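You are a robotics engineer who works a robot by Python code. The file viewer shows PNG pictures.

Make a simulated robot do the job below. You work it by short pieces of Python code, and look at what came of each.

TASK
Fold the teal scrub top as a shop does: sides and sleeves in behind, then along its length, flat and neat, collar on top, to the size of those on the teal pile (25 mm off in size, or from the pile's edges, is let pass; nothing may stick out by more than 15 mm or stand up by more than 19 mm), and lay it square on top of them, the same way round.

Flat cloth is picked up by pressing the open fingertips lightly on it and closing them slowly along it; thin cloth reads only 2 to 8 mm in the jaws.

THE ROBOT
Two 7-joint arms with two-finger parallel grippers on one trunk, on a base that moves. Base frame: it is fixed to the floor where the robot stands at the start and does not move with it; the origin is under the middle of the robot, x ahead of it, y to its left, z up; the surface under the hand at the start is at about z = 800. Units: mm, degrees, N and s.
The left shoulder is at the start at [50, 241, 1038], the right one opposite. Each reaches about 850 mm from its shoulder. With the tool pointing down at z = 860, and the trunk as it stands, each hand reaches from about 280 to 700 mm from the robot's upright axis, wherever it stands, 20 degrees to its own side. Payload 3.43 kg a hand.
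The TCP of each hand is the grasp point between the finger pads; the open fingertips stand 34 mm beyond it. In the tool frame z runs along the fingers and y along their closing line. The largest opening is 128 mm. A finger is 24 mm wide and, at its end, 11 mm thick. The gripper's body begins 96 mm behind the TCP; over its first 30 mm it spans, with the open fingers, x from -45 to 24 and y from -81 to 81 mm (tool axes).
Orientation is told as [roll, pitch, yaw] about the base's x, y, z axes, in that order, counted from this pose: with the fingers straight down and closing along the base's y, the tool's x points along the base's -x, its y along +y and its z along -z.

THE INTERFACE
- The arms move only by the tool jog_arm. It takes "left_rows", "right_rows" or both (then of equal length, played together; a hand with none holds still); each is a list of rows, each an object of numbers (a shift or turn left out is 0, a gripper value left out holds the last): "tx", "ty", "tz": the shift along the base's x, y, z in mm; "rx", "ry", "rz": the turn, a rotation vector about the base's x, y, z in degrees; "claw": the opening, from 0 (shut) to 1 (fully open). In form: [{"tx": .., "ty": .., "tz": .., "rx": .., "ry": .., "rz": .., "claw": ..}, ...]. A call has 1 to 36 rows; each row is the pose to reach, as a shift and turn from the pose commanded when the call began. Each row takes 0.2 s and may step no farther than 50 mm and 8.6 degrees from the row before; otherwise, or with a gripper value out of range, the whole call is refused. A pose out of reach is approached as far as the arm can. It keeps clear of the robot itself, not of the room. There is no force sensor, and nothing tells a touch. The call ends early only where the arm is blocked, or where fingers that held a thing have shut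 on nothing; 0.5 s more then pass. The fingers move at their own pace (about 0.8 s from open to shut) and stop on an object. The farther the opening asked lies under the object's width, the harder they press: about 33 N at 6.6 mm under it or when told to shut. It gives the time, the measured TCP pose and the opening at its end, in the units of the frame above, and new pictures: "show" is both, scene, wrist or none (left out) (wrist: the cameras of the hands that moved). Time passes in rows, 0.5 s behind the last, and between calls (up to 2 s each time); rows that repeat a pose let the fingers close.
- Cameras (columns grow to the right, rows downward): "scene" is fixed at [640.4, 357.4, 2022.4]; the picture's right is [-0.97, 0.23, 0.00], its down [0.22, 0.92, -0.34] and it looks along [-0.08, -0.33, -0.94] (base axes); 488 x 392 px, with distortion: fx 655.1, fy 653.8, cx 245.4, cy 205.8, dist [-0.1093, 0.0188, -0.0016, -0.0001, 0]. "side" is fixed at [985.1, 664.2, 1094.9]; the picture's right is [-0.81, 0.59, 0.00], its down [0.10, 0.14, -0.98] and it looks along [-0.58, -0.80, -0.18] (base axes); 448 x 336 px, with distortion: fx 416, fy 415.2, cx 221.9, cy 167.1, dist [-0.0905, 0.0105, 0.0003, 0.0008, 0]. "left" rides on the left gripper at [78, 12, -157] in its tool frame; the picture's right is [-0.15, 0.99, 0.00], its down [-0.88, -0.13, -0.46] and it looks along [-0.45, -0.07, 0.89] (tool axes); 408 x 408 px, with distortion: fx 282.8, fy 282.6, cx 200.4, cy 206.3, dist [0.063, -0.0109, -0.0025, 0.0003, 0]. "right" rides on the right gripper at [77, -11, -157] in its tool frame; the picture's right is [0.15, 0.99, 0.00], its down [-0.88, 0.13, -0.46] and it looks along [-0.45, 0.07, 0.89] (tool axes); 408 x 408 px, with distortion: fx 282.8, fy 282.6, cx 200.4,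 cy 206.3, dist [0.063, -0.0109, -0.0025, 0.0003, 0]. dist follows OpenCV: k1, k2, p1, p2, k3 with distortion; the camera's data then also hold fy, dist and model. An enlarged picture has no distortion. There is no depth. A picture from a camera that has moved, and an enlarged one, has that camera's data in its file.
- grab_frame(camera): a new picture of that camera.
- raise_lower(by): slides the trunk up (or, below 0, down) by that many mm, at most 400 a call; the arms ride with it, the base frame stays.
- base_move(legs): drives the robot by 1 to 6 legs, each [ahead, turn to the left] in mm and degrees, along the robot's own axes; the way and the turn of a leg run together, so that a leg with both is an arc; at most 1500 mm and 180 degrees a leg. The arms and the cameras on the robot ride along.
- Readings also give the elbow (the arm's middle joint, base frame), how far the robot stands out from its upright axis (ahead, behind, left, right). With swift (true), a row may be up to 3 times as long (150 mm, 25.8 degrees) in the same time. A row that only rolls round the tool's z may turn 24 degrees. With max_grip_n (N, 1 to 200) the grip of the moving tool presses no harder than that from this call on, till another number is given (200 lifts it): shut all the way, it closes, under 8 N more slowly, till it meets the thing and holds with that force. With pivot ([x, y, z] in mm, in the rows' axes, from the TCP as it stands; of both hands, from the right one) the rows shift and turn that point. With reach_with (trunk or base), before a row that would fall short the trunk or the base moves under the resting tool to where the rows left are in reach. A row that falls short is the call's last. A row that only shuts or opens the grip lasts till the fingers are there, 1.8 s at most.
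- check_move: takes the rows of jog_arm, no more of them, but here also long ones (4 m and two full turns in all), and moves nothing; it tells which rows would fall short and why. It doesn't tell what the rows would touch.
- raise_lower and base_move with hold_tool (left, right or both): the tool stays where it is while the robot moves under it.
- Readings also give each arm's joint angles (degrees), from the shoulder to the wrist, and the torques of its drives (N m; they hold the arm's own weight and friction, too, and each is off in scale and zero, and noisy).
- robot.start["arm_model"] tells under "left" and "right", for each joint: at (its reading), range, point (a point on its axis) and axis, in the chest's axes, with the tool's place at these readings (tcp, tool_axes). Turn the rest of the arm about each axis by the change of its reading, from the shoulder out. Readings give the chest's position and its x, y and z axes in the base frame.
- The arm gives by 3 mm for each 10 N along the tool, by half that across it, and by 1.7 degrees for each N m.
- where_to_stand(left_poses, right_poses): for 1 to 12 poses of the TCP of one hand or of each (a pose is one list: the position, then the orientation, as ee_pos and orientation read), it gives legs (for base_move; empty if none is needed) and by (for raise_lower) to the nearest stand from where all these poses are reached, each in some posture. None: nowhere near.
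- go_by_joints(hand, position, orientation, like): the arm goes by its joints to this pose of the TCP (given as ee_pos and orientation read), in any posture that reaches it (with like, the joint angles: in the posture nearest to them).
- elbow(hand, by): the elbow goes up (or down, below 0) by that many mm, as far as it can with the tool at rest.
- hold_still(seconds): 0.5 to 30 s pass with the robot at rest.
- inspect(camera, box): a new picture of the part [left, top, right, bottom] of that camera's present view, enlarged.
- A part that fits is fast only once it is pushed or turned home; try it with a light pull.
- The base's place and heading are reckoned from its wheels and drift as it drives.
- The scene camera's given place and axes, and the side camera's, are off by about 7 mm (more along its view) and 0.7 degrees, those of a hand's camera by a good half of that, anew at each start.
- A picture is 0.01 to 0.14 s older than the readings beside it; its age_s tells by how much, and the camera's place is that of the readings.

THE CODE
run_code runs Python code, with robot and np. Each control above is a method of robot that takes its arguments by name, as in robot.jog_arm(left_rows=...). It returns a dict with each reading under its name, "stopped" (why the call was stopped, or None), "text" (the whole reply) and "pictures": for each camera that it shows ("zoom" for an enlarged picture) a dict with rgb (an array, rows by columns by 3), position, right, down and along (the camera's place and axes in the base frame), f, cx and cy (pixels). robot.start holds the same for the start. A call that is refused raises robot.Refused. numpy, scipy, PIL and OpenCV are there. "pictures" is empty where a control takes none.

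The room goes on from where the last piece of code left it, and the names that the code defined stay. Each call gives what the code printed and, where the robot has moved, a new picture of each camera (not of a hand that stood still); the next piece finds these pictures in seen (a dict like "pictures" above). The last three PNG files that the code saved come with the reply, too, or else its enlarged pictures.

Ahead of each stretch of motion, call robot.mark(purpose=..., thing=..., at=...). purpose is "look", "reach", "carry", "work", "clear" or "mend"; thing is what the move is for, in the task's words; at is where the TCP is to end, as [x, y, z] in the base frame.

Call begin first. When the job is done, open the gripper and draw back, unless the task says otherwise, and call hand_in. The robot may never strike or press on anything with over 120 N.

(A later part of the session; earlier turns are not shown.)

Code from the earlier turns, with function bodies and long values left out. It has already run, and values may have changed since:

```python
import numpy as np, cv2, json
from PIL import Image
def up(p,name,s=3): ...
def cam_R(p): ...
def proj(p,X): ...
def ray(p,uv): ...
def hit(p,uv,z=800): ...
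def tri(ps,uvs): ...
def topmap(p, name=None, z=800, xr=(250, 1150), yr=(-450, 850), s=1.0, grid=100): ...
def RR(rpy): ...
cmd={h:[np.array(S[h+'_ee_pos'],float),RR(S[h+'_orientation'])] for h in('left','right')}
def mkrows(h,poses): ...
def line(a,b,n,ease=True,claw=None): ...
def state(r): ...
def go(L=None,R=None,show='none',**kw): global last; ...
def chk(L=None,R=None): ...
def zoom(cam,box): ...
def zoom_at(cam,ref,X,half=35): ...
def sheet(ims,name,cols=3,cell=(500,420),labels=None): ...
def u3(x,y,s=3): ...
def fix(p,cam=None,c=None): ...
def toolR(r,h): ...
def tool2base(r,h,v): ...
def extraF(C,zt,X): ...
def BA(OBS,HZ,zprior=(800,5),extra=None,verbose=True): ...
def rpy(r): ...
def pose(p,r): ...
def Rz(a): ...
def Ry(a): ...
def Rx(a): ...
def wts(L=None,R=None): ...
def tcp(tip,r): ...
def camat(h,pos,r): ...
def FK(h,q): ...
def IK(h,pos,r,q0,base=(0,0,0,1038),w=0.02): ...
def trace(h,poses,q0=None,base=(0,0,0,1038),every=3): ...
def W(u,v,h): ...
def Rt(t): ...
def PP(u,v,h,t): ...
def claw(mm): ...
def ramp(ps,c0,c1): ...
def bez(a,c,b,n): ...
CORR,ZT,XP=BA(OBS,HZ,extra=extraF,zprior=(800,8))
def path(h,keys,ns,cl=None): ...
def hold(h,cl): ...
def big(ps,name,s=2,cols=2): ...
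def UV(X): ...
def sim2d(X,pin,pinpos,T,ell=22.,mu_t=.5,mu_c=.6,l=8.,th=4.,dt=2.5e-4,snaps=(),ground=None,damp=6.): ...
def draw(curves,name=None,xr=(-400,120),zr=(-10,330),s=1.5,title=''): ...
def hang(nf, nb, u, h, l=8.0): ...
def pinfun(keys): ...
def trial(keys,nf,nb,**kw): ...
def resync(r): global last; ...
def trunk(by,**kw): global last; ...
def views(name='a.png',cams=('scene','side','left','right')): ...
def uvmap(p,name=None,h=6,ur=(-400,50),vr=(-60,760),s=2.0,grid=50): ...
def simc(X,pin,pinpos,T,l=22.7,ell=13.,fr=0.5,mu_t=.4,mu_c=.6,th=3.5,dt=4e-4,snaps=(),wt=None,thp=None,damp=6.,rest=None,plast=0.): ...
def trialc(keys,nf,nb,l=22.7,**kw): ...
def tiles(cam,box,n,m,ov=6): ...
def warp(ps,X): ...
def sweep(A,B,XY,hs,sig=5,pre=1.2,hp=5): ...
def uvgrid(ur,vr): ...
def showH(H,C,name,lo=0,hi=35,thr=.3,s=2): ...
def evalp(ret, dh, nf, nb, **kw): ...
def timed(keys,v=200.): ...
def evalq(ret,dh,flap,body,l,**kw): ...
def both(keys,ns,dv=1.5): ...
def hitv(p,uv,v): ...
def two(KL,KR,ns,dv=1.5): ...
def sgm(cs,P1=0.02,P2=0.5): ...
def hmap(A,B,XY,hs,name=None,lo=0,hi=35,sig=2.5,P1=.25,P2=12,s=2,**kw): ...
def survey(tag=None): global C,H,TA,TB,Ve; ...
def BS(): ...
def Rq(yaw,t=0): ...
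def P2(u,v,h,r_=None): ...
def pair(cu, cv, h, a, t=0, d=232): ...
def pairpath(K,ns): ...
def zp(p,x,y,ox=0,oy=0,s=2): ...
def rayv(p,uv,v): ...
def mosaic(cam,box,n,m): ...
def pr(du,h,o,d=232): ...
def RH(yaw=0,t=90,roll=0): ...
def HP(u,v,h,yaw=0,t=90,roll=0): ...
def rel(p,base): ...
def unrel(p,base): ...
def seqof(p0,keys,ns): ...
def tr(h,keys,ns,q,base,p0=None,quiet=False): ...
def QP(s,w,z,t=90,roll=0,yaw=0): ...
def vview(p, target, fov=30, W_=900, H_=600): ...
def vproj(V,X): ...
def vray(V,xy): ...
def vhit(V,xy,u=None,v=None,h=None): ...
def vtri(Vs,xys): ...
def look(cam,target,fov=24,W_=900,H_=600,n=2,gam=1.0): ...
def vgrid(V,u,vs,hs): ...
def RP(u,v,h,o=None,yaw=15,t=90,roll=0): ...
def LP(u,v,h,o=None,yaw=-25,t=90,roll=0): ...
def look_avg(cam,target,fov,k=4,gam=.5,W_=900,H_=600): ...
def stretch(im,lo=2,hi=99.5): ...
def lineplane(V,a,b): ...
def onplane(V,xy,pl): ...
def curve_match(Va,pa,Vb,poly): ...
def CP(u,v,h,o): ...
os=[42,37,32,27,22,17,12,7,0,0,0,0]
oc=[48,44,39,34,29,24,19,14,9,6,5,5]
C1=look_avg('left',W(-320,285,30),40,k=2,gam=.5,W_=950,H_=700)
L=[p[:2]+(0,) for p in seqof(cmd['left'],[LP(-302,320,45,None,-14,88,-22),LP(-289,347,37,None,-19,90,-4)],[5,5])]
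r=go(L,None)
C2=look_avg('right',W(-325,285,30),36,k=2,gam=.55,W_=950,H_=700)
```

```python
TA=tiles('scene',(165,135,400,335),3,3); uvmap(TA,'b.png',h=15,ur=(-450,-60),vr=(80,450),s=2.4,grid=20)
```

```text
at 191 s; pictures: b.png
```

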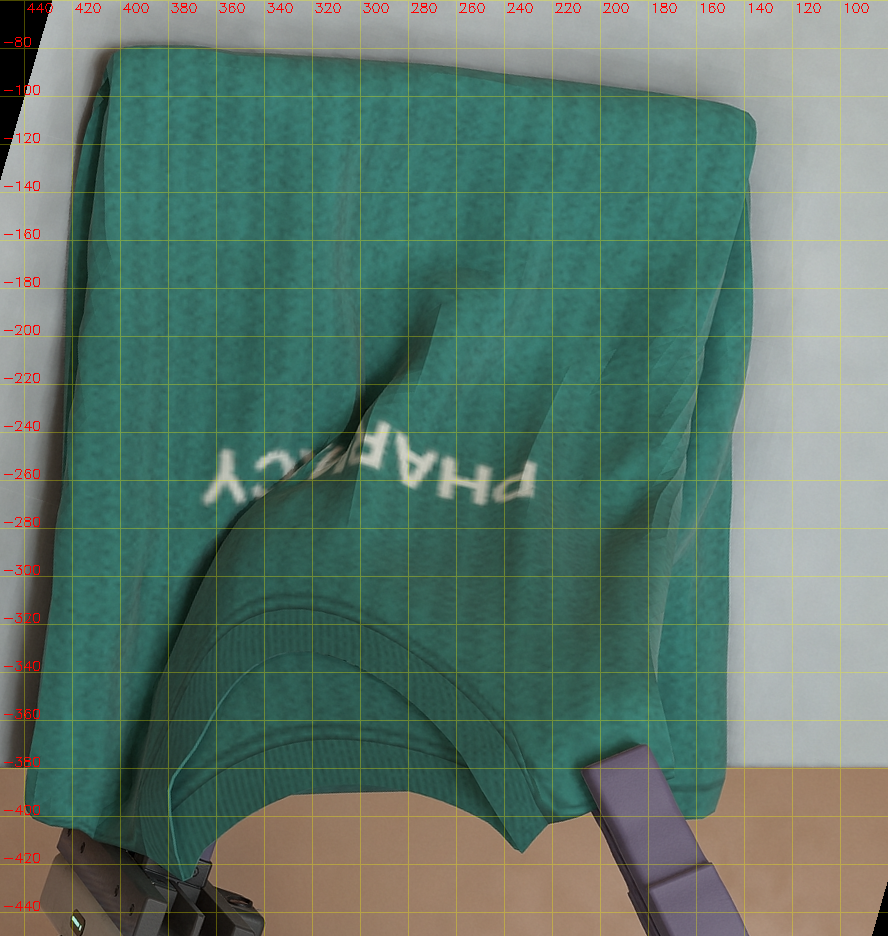

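```python
R=[p[:2]+(0,) for p in line(cmd['right'],RP(-378,200,100,None,18,80),7)]
L=[(cmd['left'][0],cmd['left'][1],0)]*7
L+=[LP(-289,347,39,17,-19,90,-4)]
L+=[p[:2]+(claw(17),) for p in seqof(L[-1][:2],[LP(-325,350,41,None,-19,90,-4),LP(-400,338,44,None,-21,90,-4),LP(-450,315,46,None,-24,90,0)],[4,5,4])]
R+=[R[-1]]*(len(L)-len(R))
chk(L,R); r=go(L,R); print(r['left_elbow'])
V14=views('v.png')
A1=look('right',W(-365,215,40),50,gam=.6); A2=look('left',W(-370,250,45),56,gam=.5)
Image.fromarray(np.hstack([A2['rgb'],A1['rgb']])).save('c.png')
TA=tiles('scene',(165,135,400,335),3,3); uvmap(TA,'b.png',h=15,ur=(-450,-60),vr=(80,450),s=2.4,grid=20)
```

```text
every row is in reach
left [252.7, 50.3, 843.1] [90.0, -0.1, -111.3] open 16.9 | cmd [253.3  49.9 844.2] | q [44.6, 26.9, -96.4, 87.4, -67.2, -48.9, 34.6] tq [11.45, -0.66, 5.01, 2.19, -0.92, -0.79, 0.07]
right [331.7, -86.2, 903.7] [-79.9, 0.1, 110.8] open 2.5 | cmd [330.9 -85.8 904.1] | q [67.5, 43.0, -108.3, 103.2, -32.8, -56.2, 26.2] tq [8.99, 1.45, 5.75, 2.36, -1.22, -0.76, -0.12]
t 195.9 stopped None chest [-287.8, -25.8, 1188.4] base [-291.0, -25.5, 8.1]
[-94.0, 370.0, 984.0]
at 198 s; pictures: scene, right, left, side, v.png, c.png, b.png
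```

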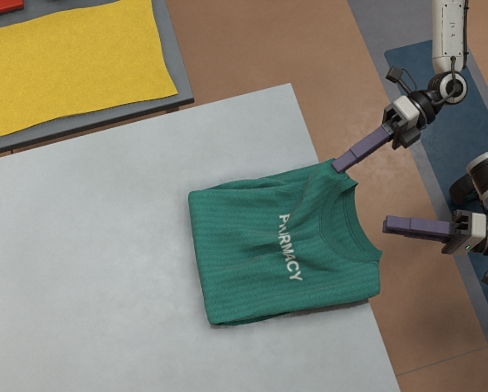

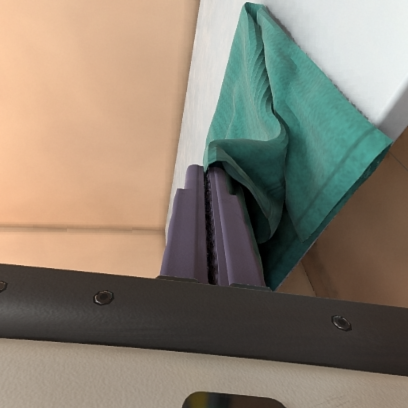

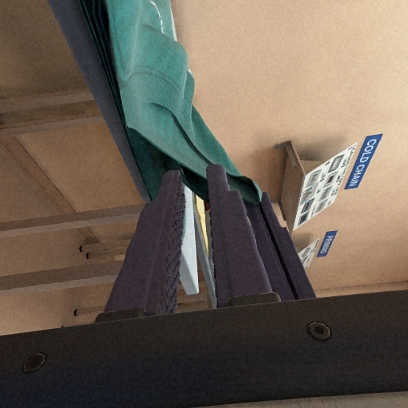

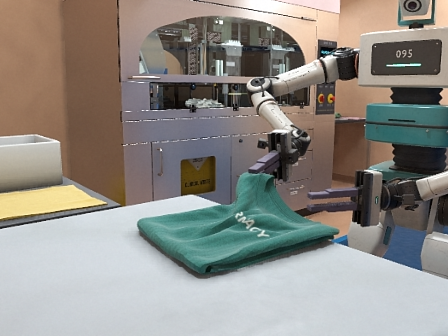

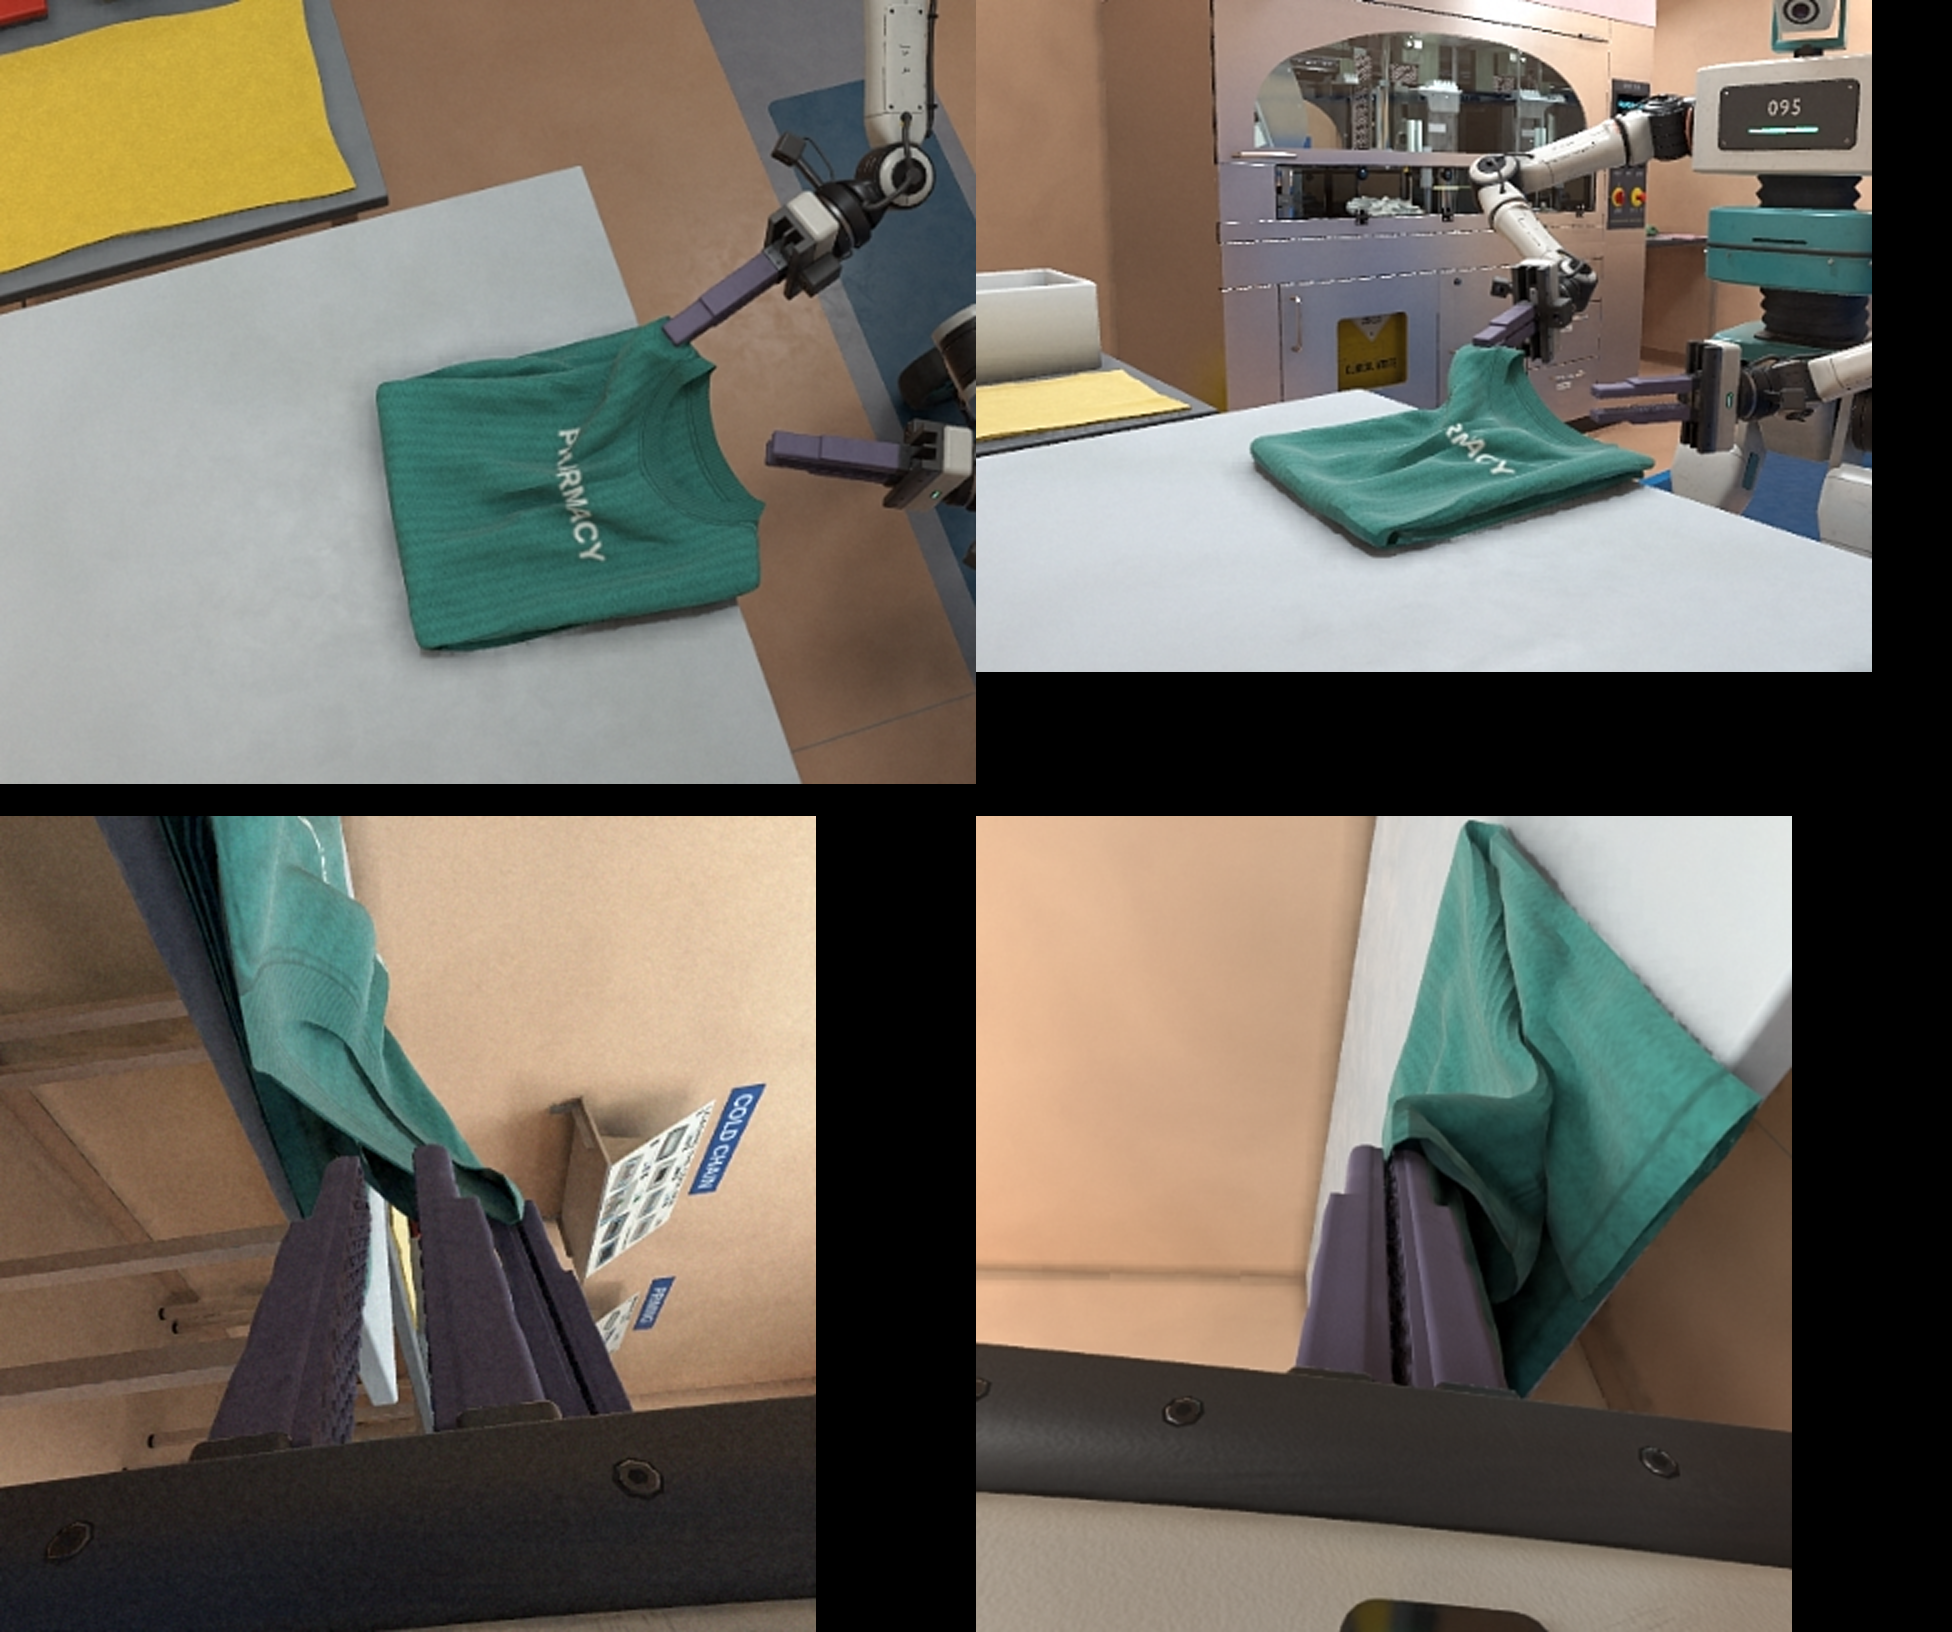

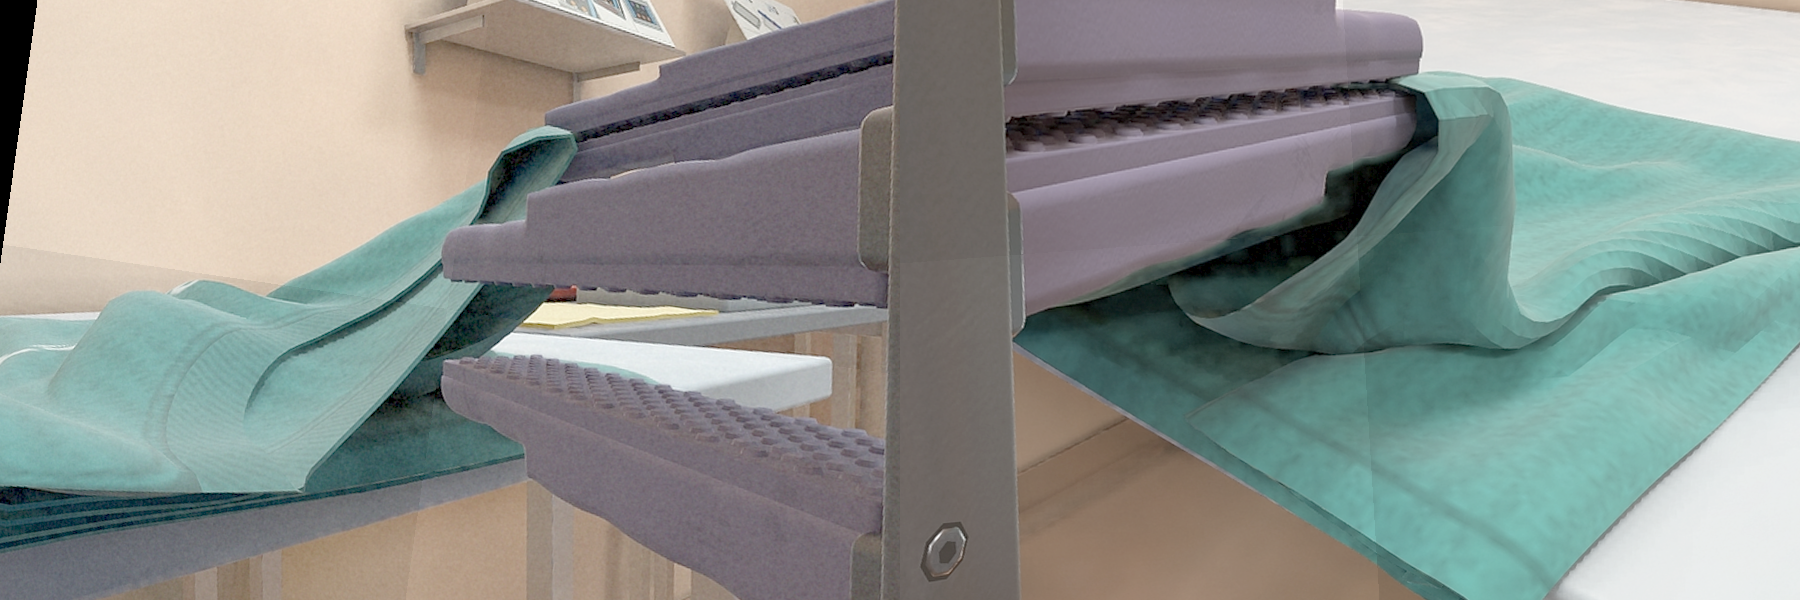

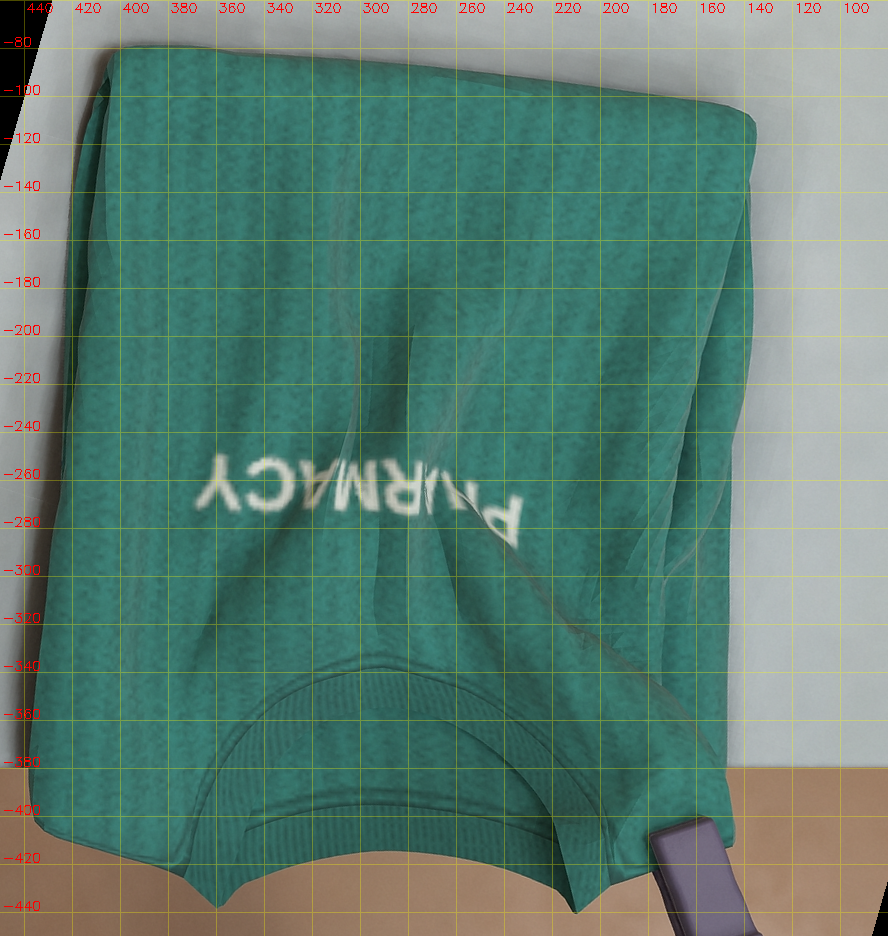

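```python
robot.mark(purpose='mend',thing='teal scrub top, lay the right shoulder down',at=[float(x) for x in RP(-417,177,40,None,12,88)[0]])
R=[p[:2]+(0,) for p in seqof(cmd['right'],[RP(-402,187,75,None,15,84),RP(-417,177,42,None,12,88)],[4,5])]
chk(None,R); r=go(None,R)
V15=views('v.png')
A1=look('right',W(-400,185,25),44,gam=.6); A2=look('left',W(-390,230,25),50,gam=.5)
Image.fromarray(np.hstack([A2['rgb'],A1['rgb']])).save('c.png')
TA=tiles('scene',(165,135,400,335),3,3); uvmap(TA,'b.png',h=22,ur=(-480,-60),vr=(80,450),s=2.4,grid=20)
```

```text
every row is in reach
left [252.9, 50.2, 844.2] [90.0, 0.0, -111.3] open 16.9 | cmd [253.3  49.9 844.2] | q [44.7, 27.0, -96.4, 87.6, -67.1, -48.9, 34.4] tq [10.75, -0.49, 5.28, 2.39, -0.82, -0.83, 0.0]
right [291.3, -107.4, 841.1] [-88.1, 0.0, 104.8] open 2.5 | cmd [ 291.5 -107.3  841.3] | q [54.0, 38.0, -110.4, 95.3, -50.1, -71.9, 36.5] tq [8.08, 2.24, 4.94, 3.13, -1.07, -0.97, -0.15]
t 199.7 stopped None chest [-287.8, -25.8, 1188.0] base [-291.0, -25.5, 8.1]
at 200 s; pictures: scene, right, side, v.png, c.png, b.png
```

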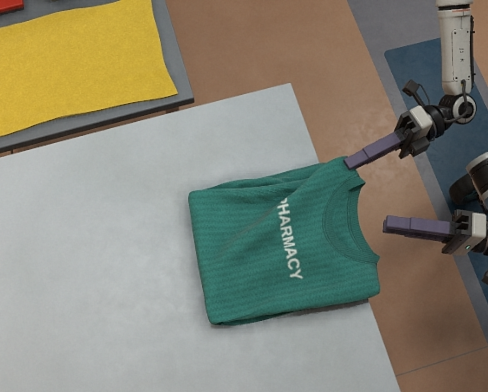

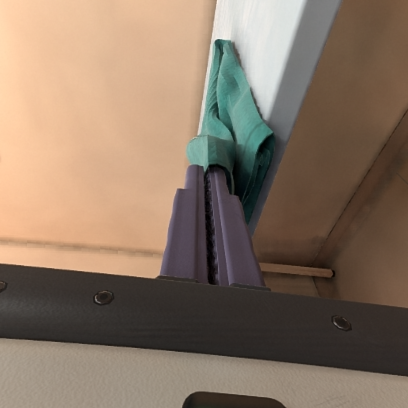

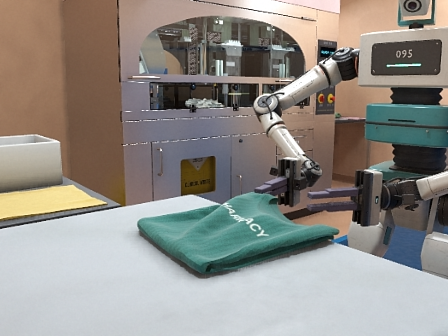

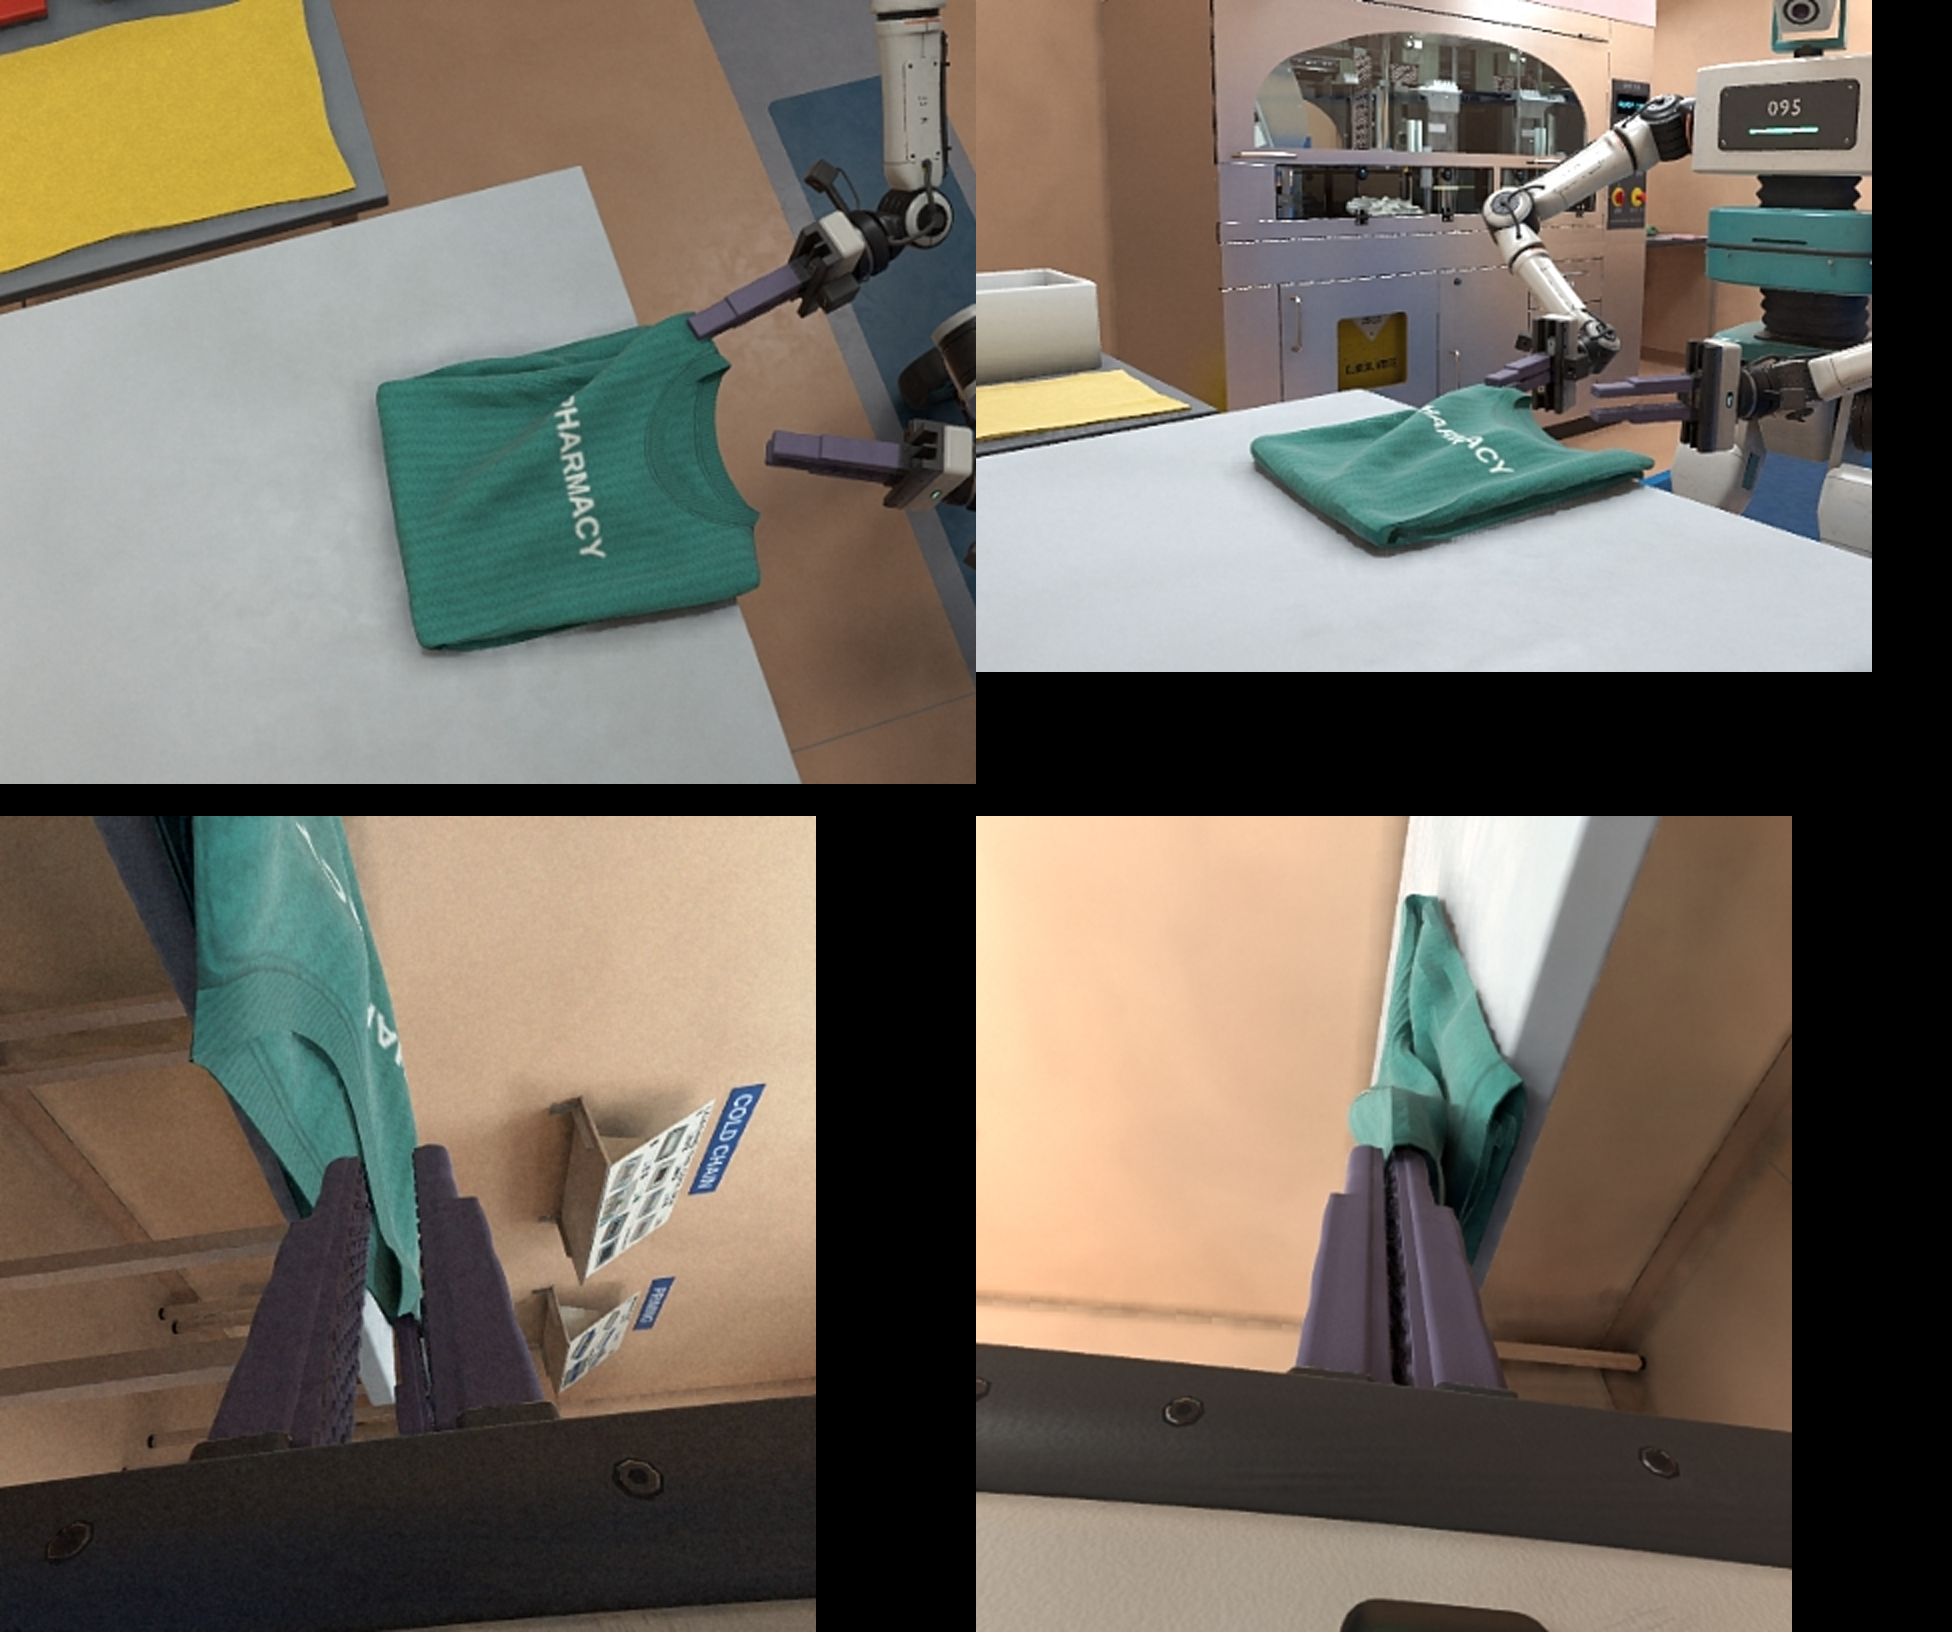

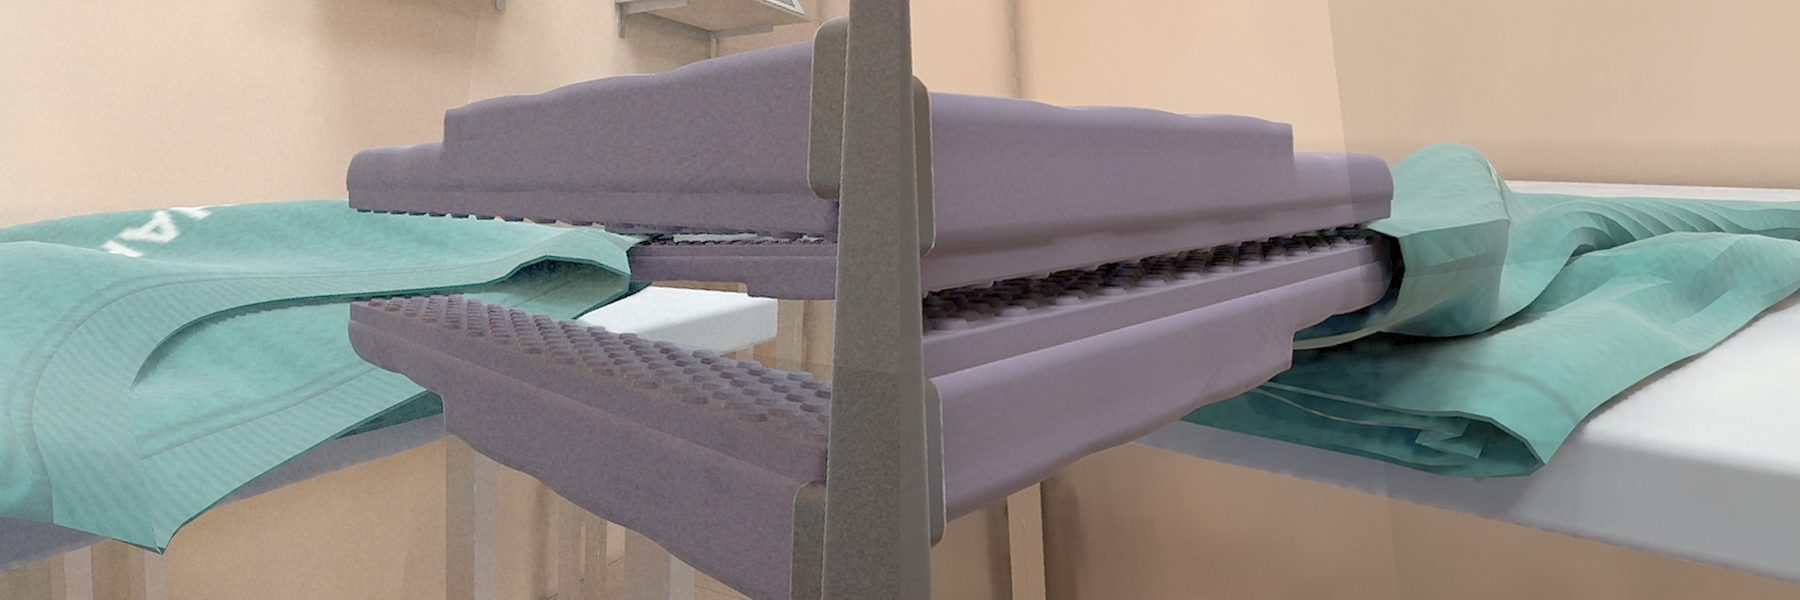

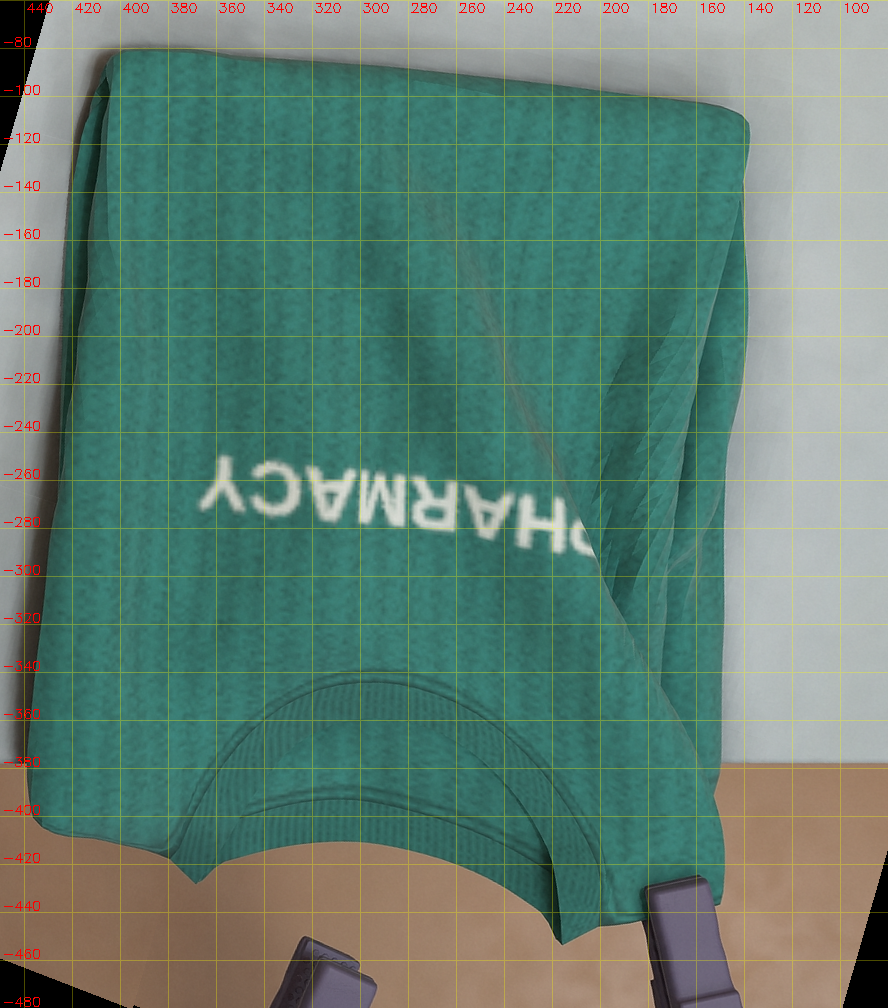

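```python
robot.mark(purpose='reach',thing='teal scrub top, left shoulder corner',at=[float(x) for x in LP(-384,420,12,None,-4)[0]])
L=ramp(seqof(cmd['left'],[LP(-468,360,32,None,-15),LP(-455,412,14,None,-4)],[4,4]),claw(17),claw(70))
trace('left',L,base=BS()); chk(L,None); r=go(L,None); print(r['left_elbow'])
A1=look('left',W(-398,410,10),30,gam=.55); A2=look('right',W(-398,175,10),26,gam=.55)
Image.fromarray(np.hstack([vgrid(A1,-400,range(360,451,10),(-20,0,20,40)),vgrid(A2,-400,range(140,221,10),(-20,0,20,40))])).save('c.png')
a=look('side',W(-390,430,10),8); b=look('scene',W(-390,420,15),7); Image.fromarray(np.hstack([a['rgb'],b['rgb']])).save('b.png')
```

```text
l 0 [248.  60. 841.] err 0.0 q [43, 28, -96, 88, -66, -51, 33] elb [-99. 372. 980.]
l 3 [232.  89. 830.] err 0.0 q [40, 29, -95, 91, -65, -58, 30] elb [-116.  378.  971.]
l 6 [239. 124. 817.] err 0.0 q [37, 28, -93, 87, -63, -63, 29] elb [-122.  371.  962.]
l 7 [241. 135. 812.] err 0.0 q [37, 28, -92, 86, -63, -65, 29] elb [-124.  368.  960.]
every row is in reach
left [240.9, 135.1, 811.7] [89.9, 0.0, -91.4] open 69.8 | cmd [241.4 135.  812.2] | q [37.4, 27.6, -93.3, 85.9, -62.2, -65.6, 29.8] tq [9.32, 0.45, 4.86, 2.61, -0.88, -0.88, -0.09]
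right [291.4, -107.3, 841.1] [-88.0, 0.0, 104.8] open 2.5 | cmd [ 291.5 -107.3  841.3] | q [54.1, 38.1, -110.4, 95.4, -49.9, -71.8, 36.4] tq [7.44, 1.91, 4.77, 2.74, -1.32, -1.02, -0.06]
t 202.2 stopped None chest [-287.8, -25.8, 1187.8] base [-291.0, -25.5, 8.1]
[-121.0, 369.0, 961.0]
at 202 s; pictures: scene, left, side, c.png, b.png
```

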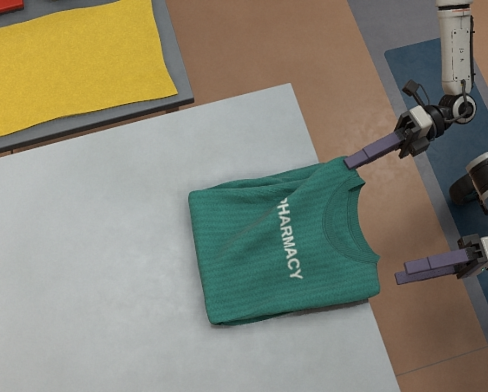

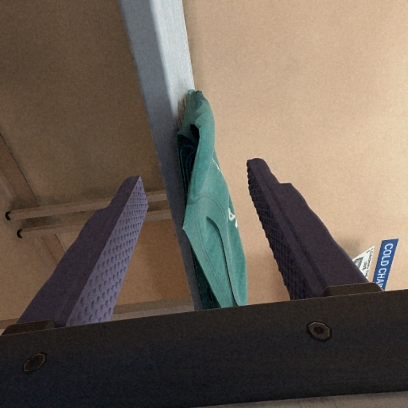

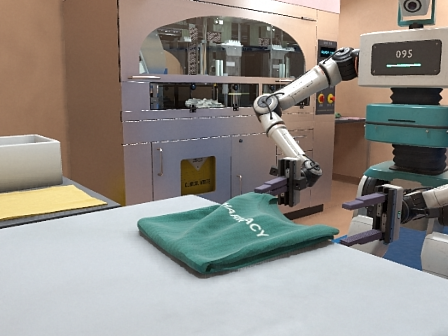

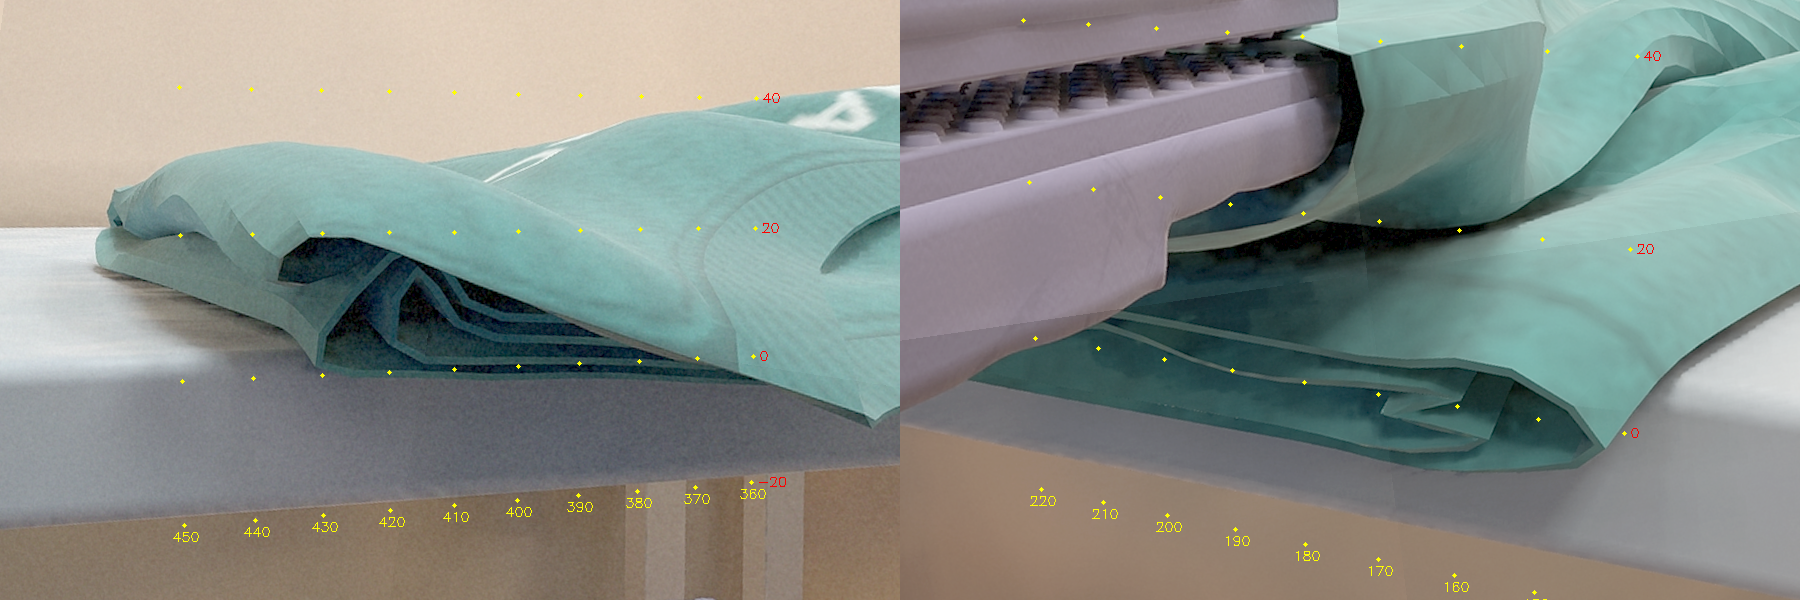

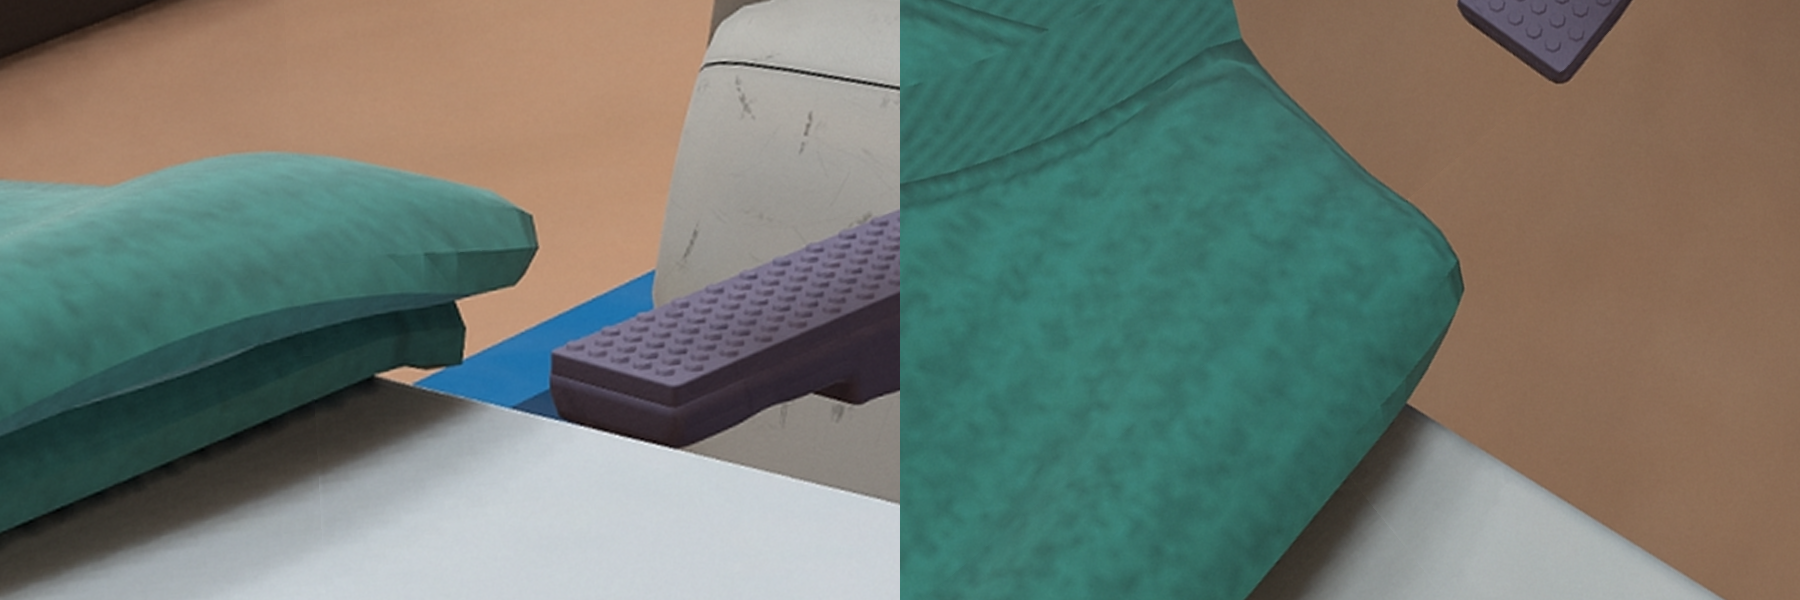

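```python
print('G corner before',UV(hit(fix(V14['right']),(301,243),ZT+6)))
robot.mark(purpose='mend',thing='teal scrub top, hem end of the right side fold',at=[float(x) for x in LP(-392,236,20,None,-22)[0]])
R=[p[:2]+(0,) for p in line(cmd['right'],RP(-398,206,108,None,20,80),8)]
L=ramp(seqof(cmd['left'],[LP(-470,350,20,None,-12),LP(-452,262,22,None,-22)],[3,5]),claw(70),claw(30))
chk(L,R); r=go(L,R); print(r['left_elbow'])
A2=look('left',W(-398,235,8),24,gam=.55); A1=look('right',W(-398,230,5),28,gam=.6)
Image.fromarray(np.hstack([A2['rgb'],A1['rgb']])).save('c.png')
```

```text
G corner before [-394.1  248.4    6. ]
every row is in reach
left [253.0, -4.4, 820.1] [90.0, 0.1, -109.3] open 29.9 | cmd [253.3  -4.2 820.2] | q [41.6, 15.9, -96.7, 78.1, -66.2, -52.8, 32.1] tq [10.96, -2.23, 4.31, 2.51, -0.93, -0.66, 0.05]
right [310.9, -81.6, 911.7] [-80.1, 0.1, 112.6] open 2.5 | cmd [311.1 -81.8 912.1] | q [67.7, 44.8, -108.9, 107.9, -33.5, -57.3, 24.8] tq [8.56, 1.19, 5.75, 2.61, -1.36, -0.84, -0.01]
t 204.3 stopped None chest [-287.8, -25.9, 1188.4] base [-291.0, -25.5, 8.1]
[-85.0, 314.0, 960.0]
at 204 s; pictures: scene, right, left, side, c.png
```

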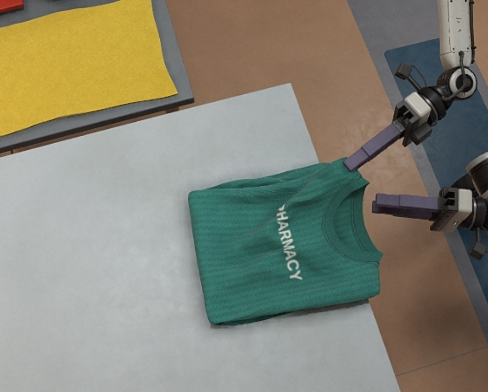

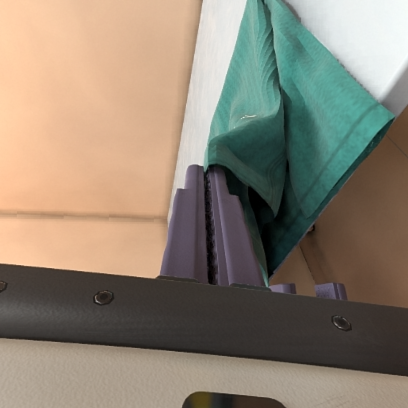

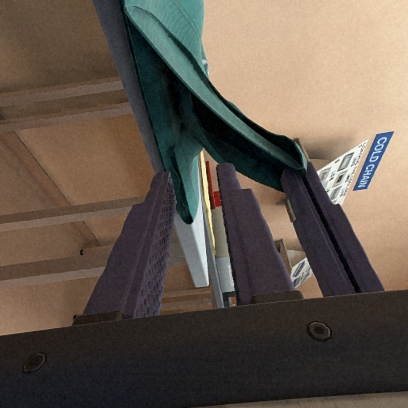

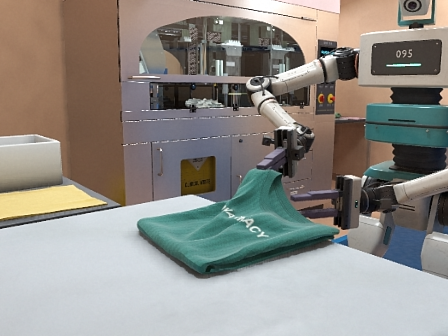

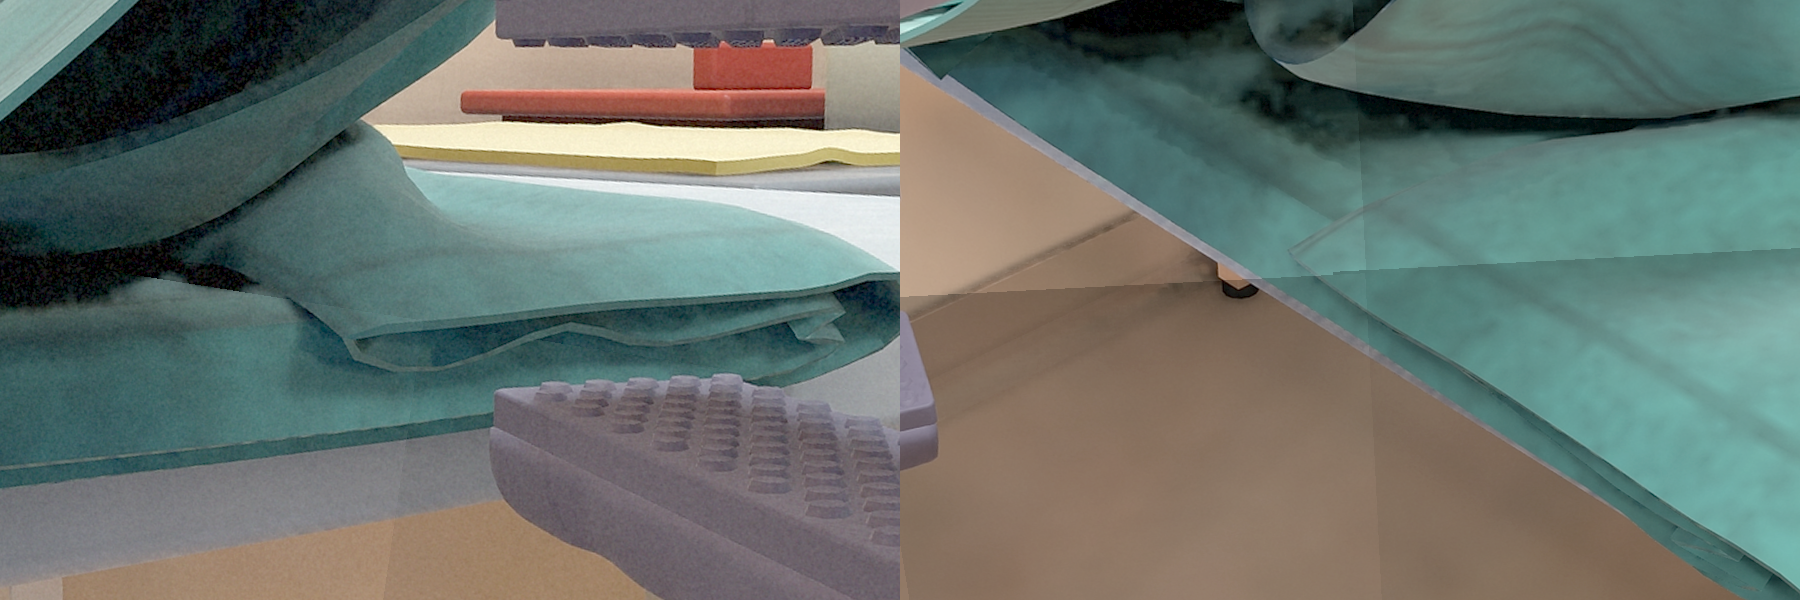

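```python
print('G corner',vtri([A2,A1],[(348,345),(390,250)]))
gl=[(390,250),(420,282),(480,325),(570,380),(680,450),(800,525),(900,590)]
for p in[(358,340),(450,325),(600,308),(760,290)]: print('Gfront',curve_match(A2,p,A1,gl))
for p in[(410,371),(470,362),(575,325),(650,345)]: print('Gback',curve_match(A2,p,A1,gl))
bl=[(50,82),(330,265),(500,372),(720,510),(850,600)]
for p in[(0,468),(250,444),(490,415)]: print('B upper',curve_match(A2,p,A1,bl))
for p in[(0,487),(250,458),(490,427)]: print('B lower',curve_match(A2,p,A1,bl))
print('ridge top',vhit(A2,(358,122),v=235),vhit(A2,(358,122),v=220))
```

```text
G corner (array([-394.1,  247.4,    3.5]), [0.2, 0.2])
Gfront (array([-394.6,  246.2,    3.8]), 0.0, array([393., 253.]))
Gfront (array([-398.1,  235. ,    5. ]), 0.0, array([426., 286.]))
Gfront (array([-399.6,  211.7,    5.4]), 0.0, array([533., 357.]))
Gfront (array([-400.5,  182.9,    5.7]), 0.0, array([688., 455.]))
Gback (array([-392.6,  236.8,   -0.9]), 0.0, array([445., 300.]))
Gback (array([-393.7,  228.1,   -0.6]), 0.0, array([480., 325.]))
Gback (array([-397.6,  214.2,    3.3]), 0.0, array([530., 355.]))
Gback (array([-393.5,  196.5,   -1.2]), 0.0, array([642., 426.]))
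B upper (array([-394. ,  292.6,   -5.5]), 0.1, array([214., 189.]))
B upper (array([-393. ,  260.5,   -7.1]), 0.1, array([342., 272.]))
B upper (array([-393.1,  224.4,   -7.6]), 0.1, array([500., 372.]))
B lower (array([-391.3,  291.1,   -8.3]), 0.1, array([233., 202.]))
B lower (array([-391.5,  259.5,   -9. ]), 0.0, array([353., 280.]))
B lower (array([-391.4,  222.9,   -9.5]), 0.1, array([515., 382.]))
ridge top [-380.3  235.    28.7] [-360.9  220.    27.9]
at 204 s; pictures: none, as the robot has not moved
```

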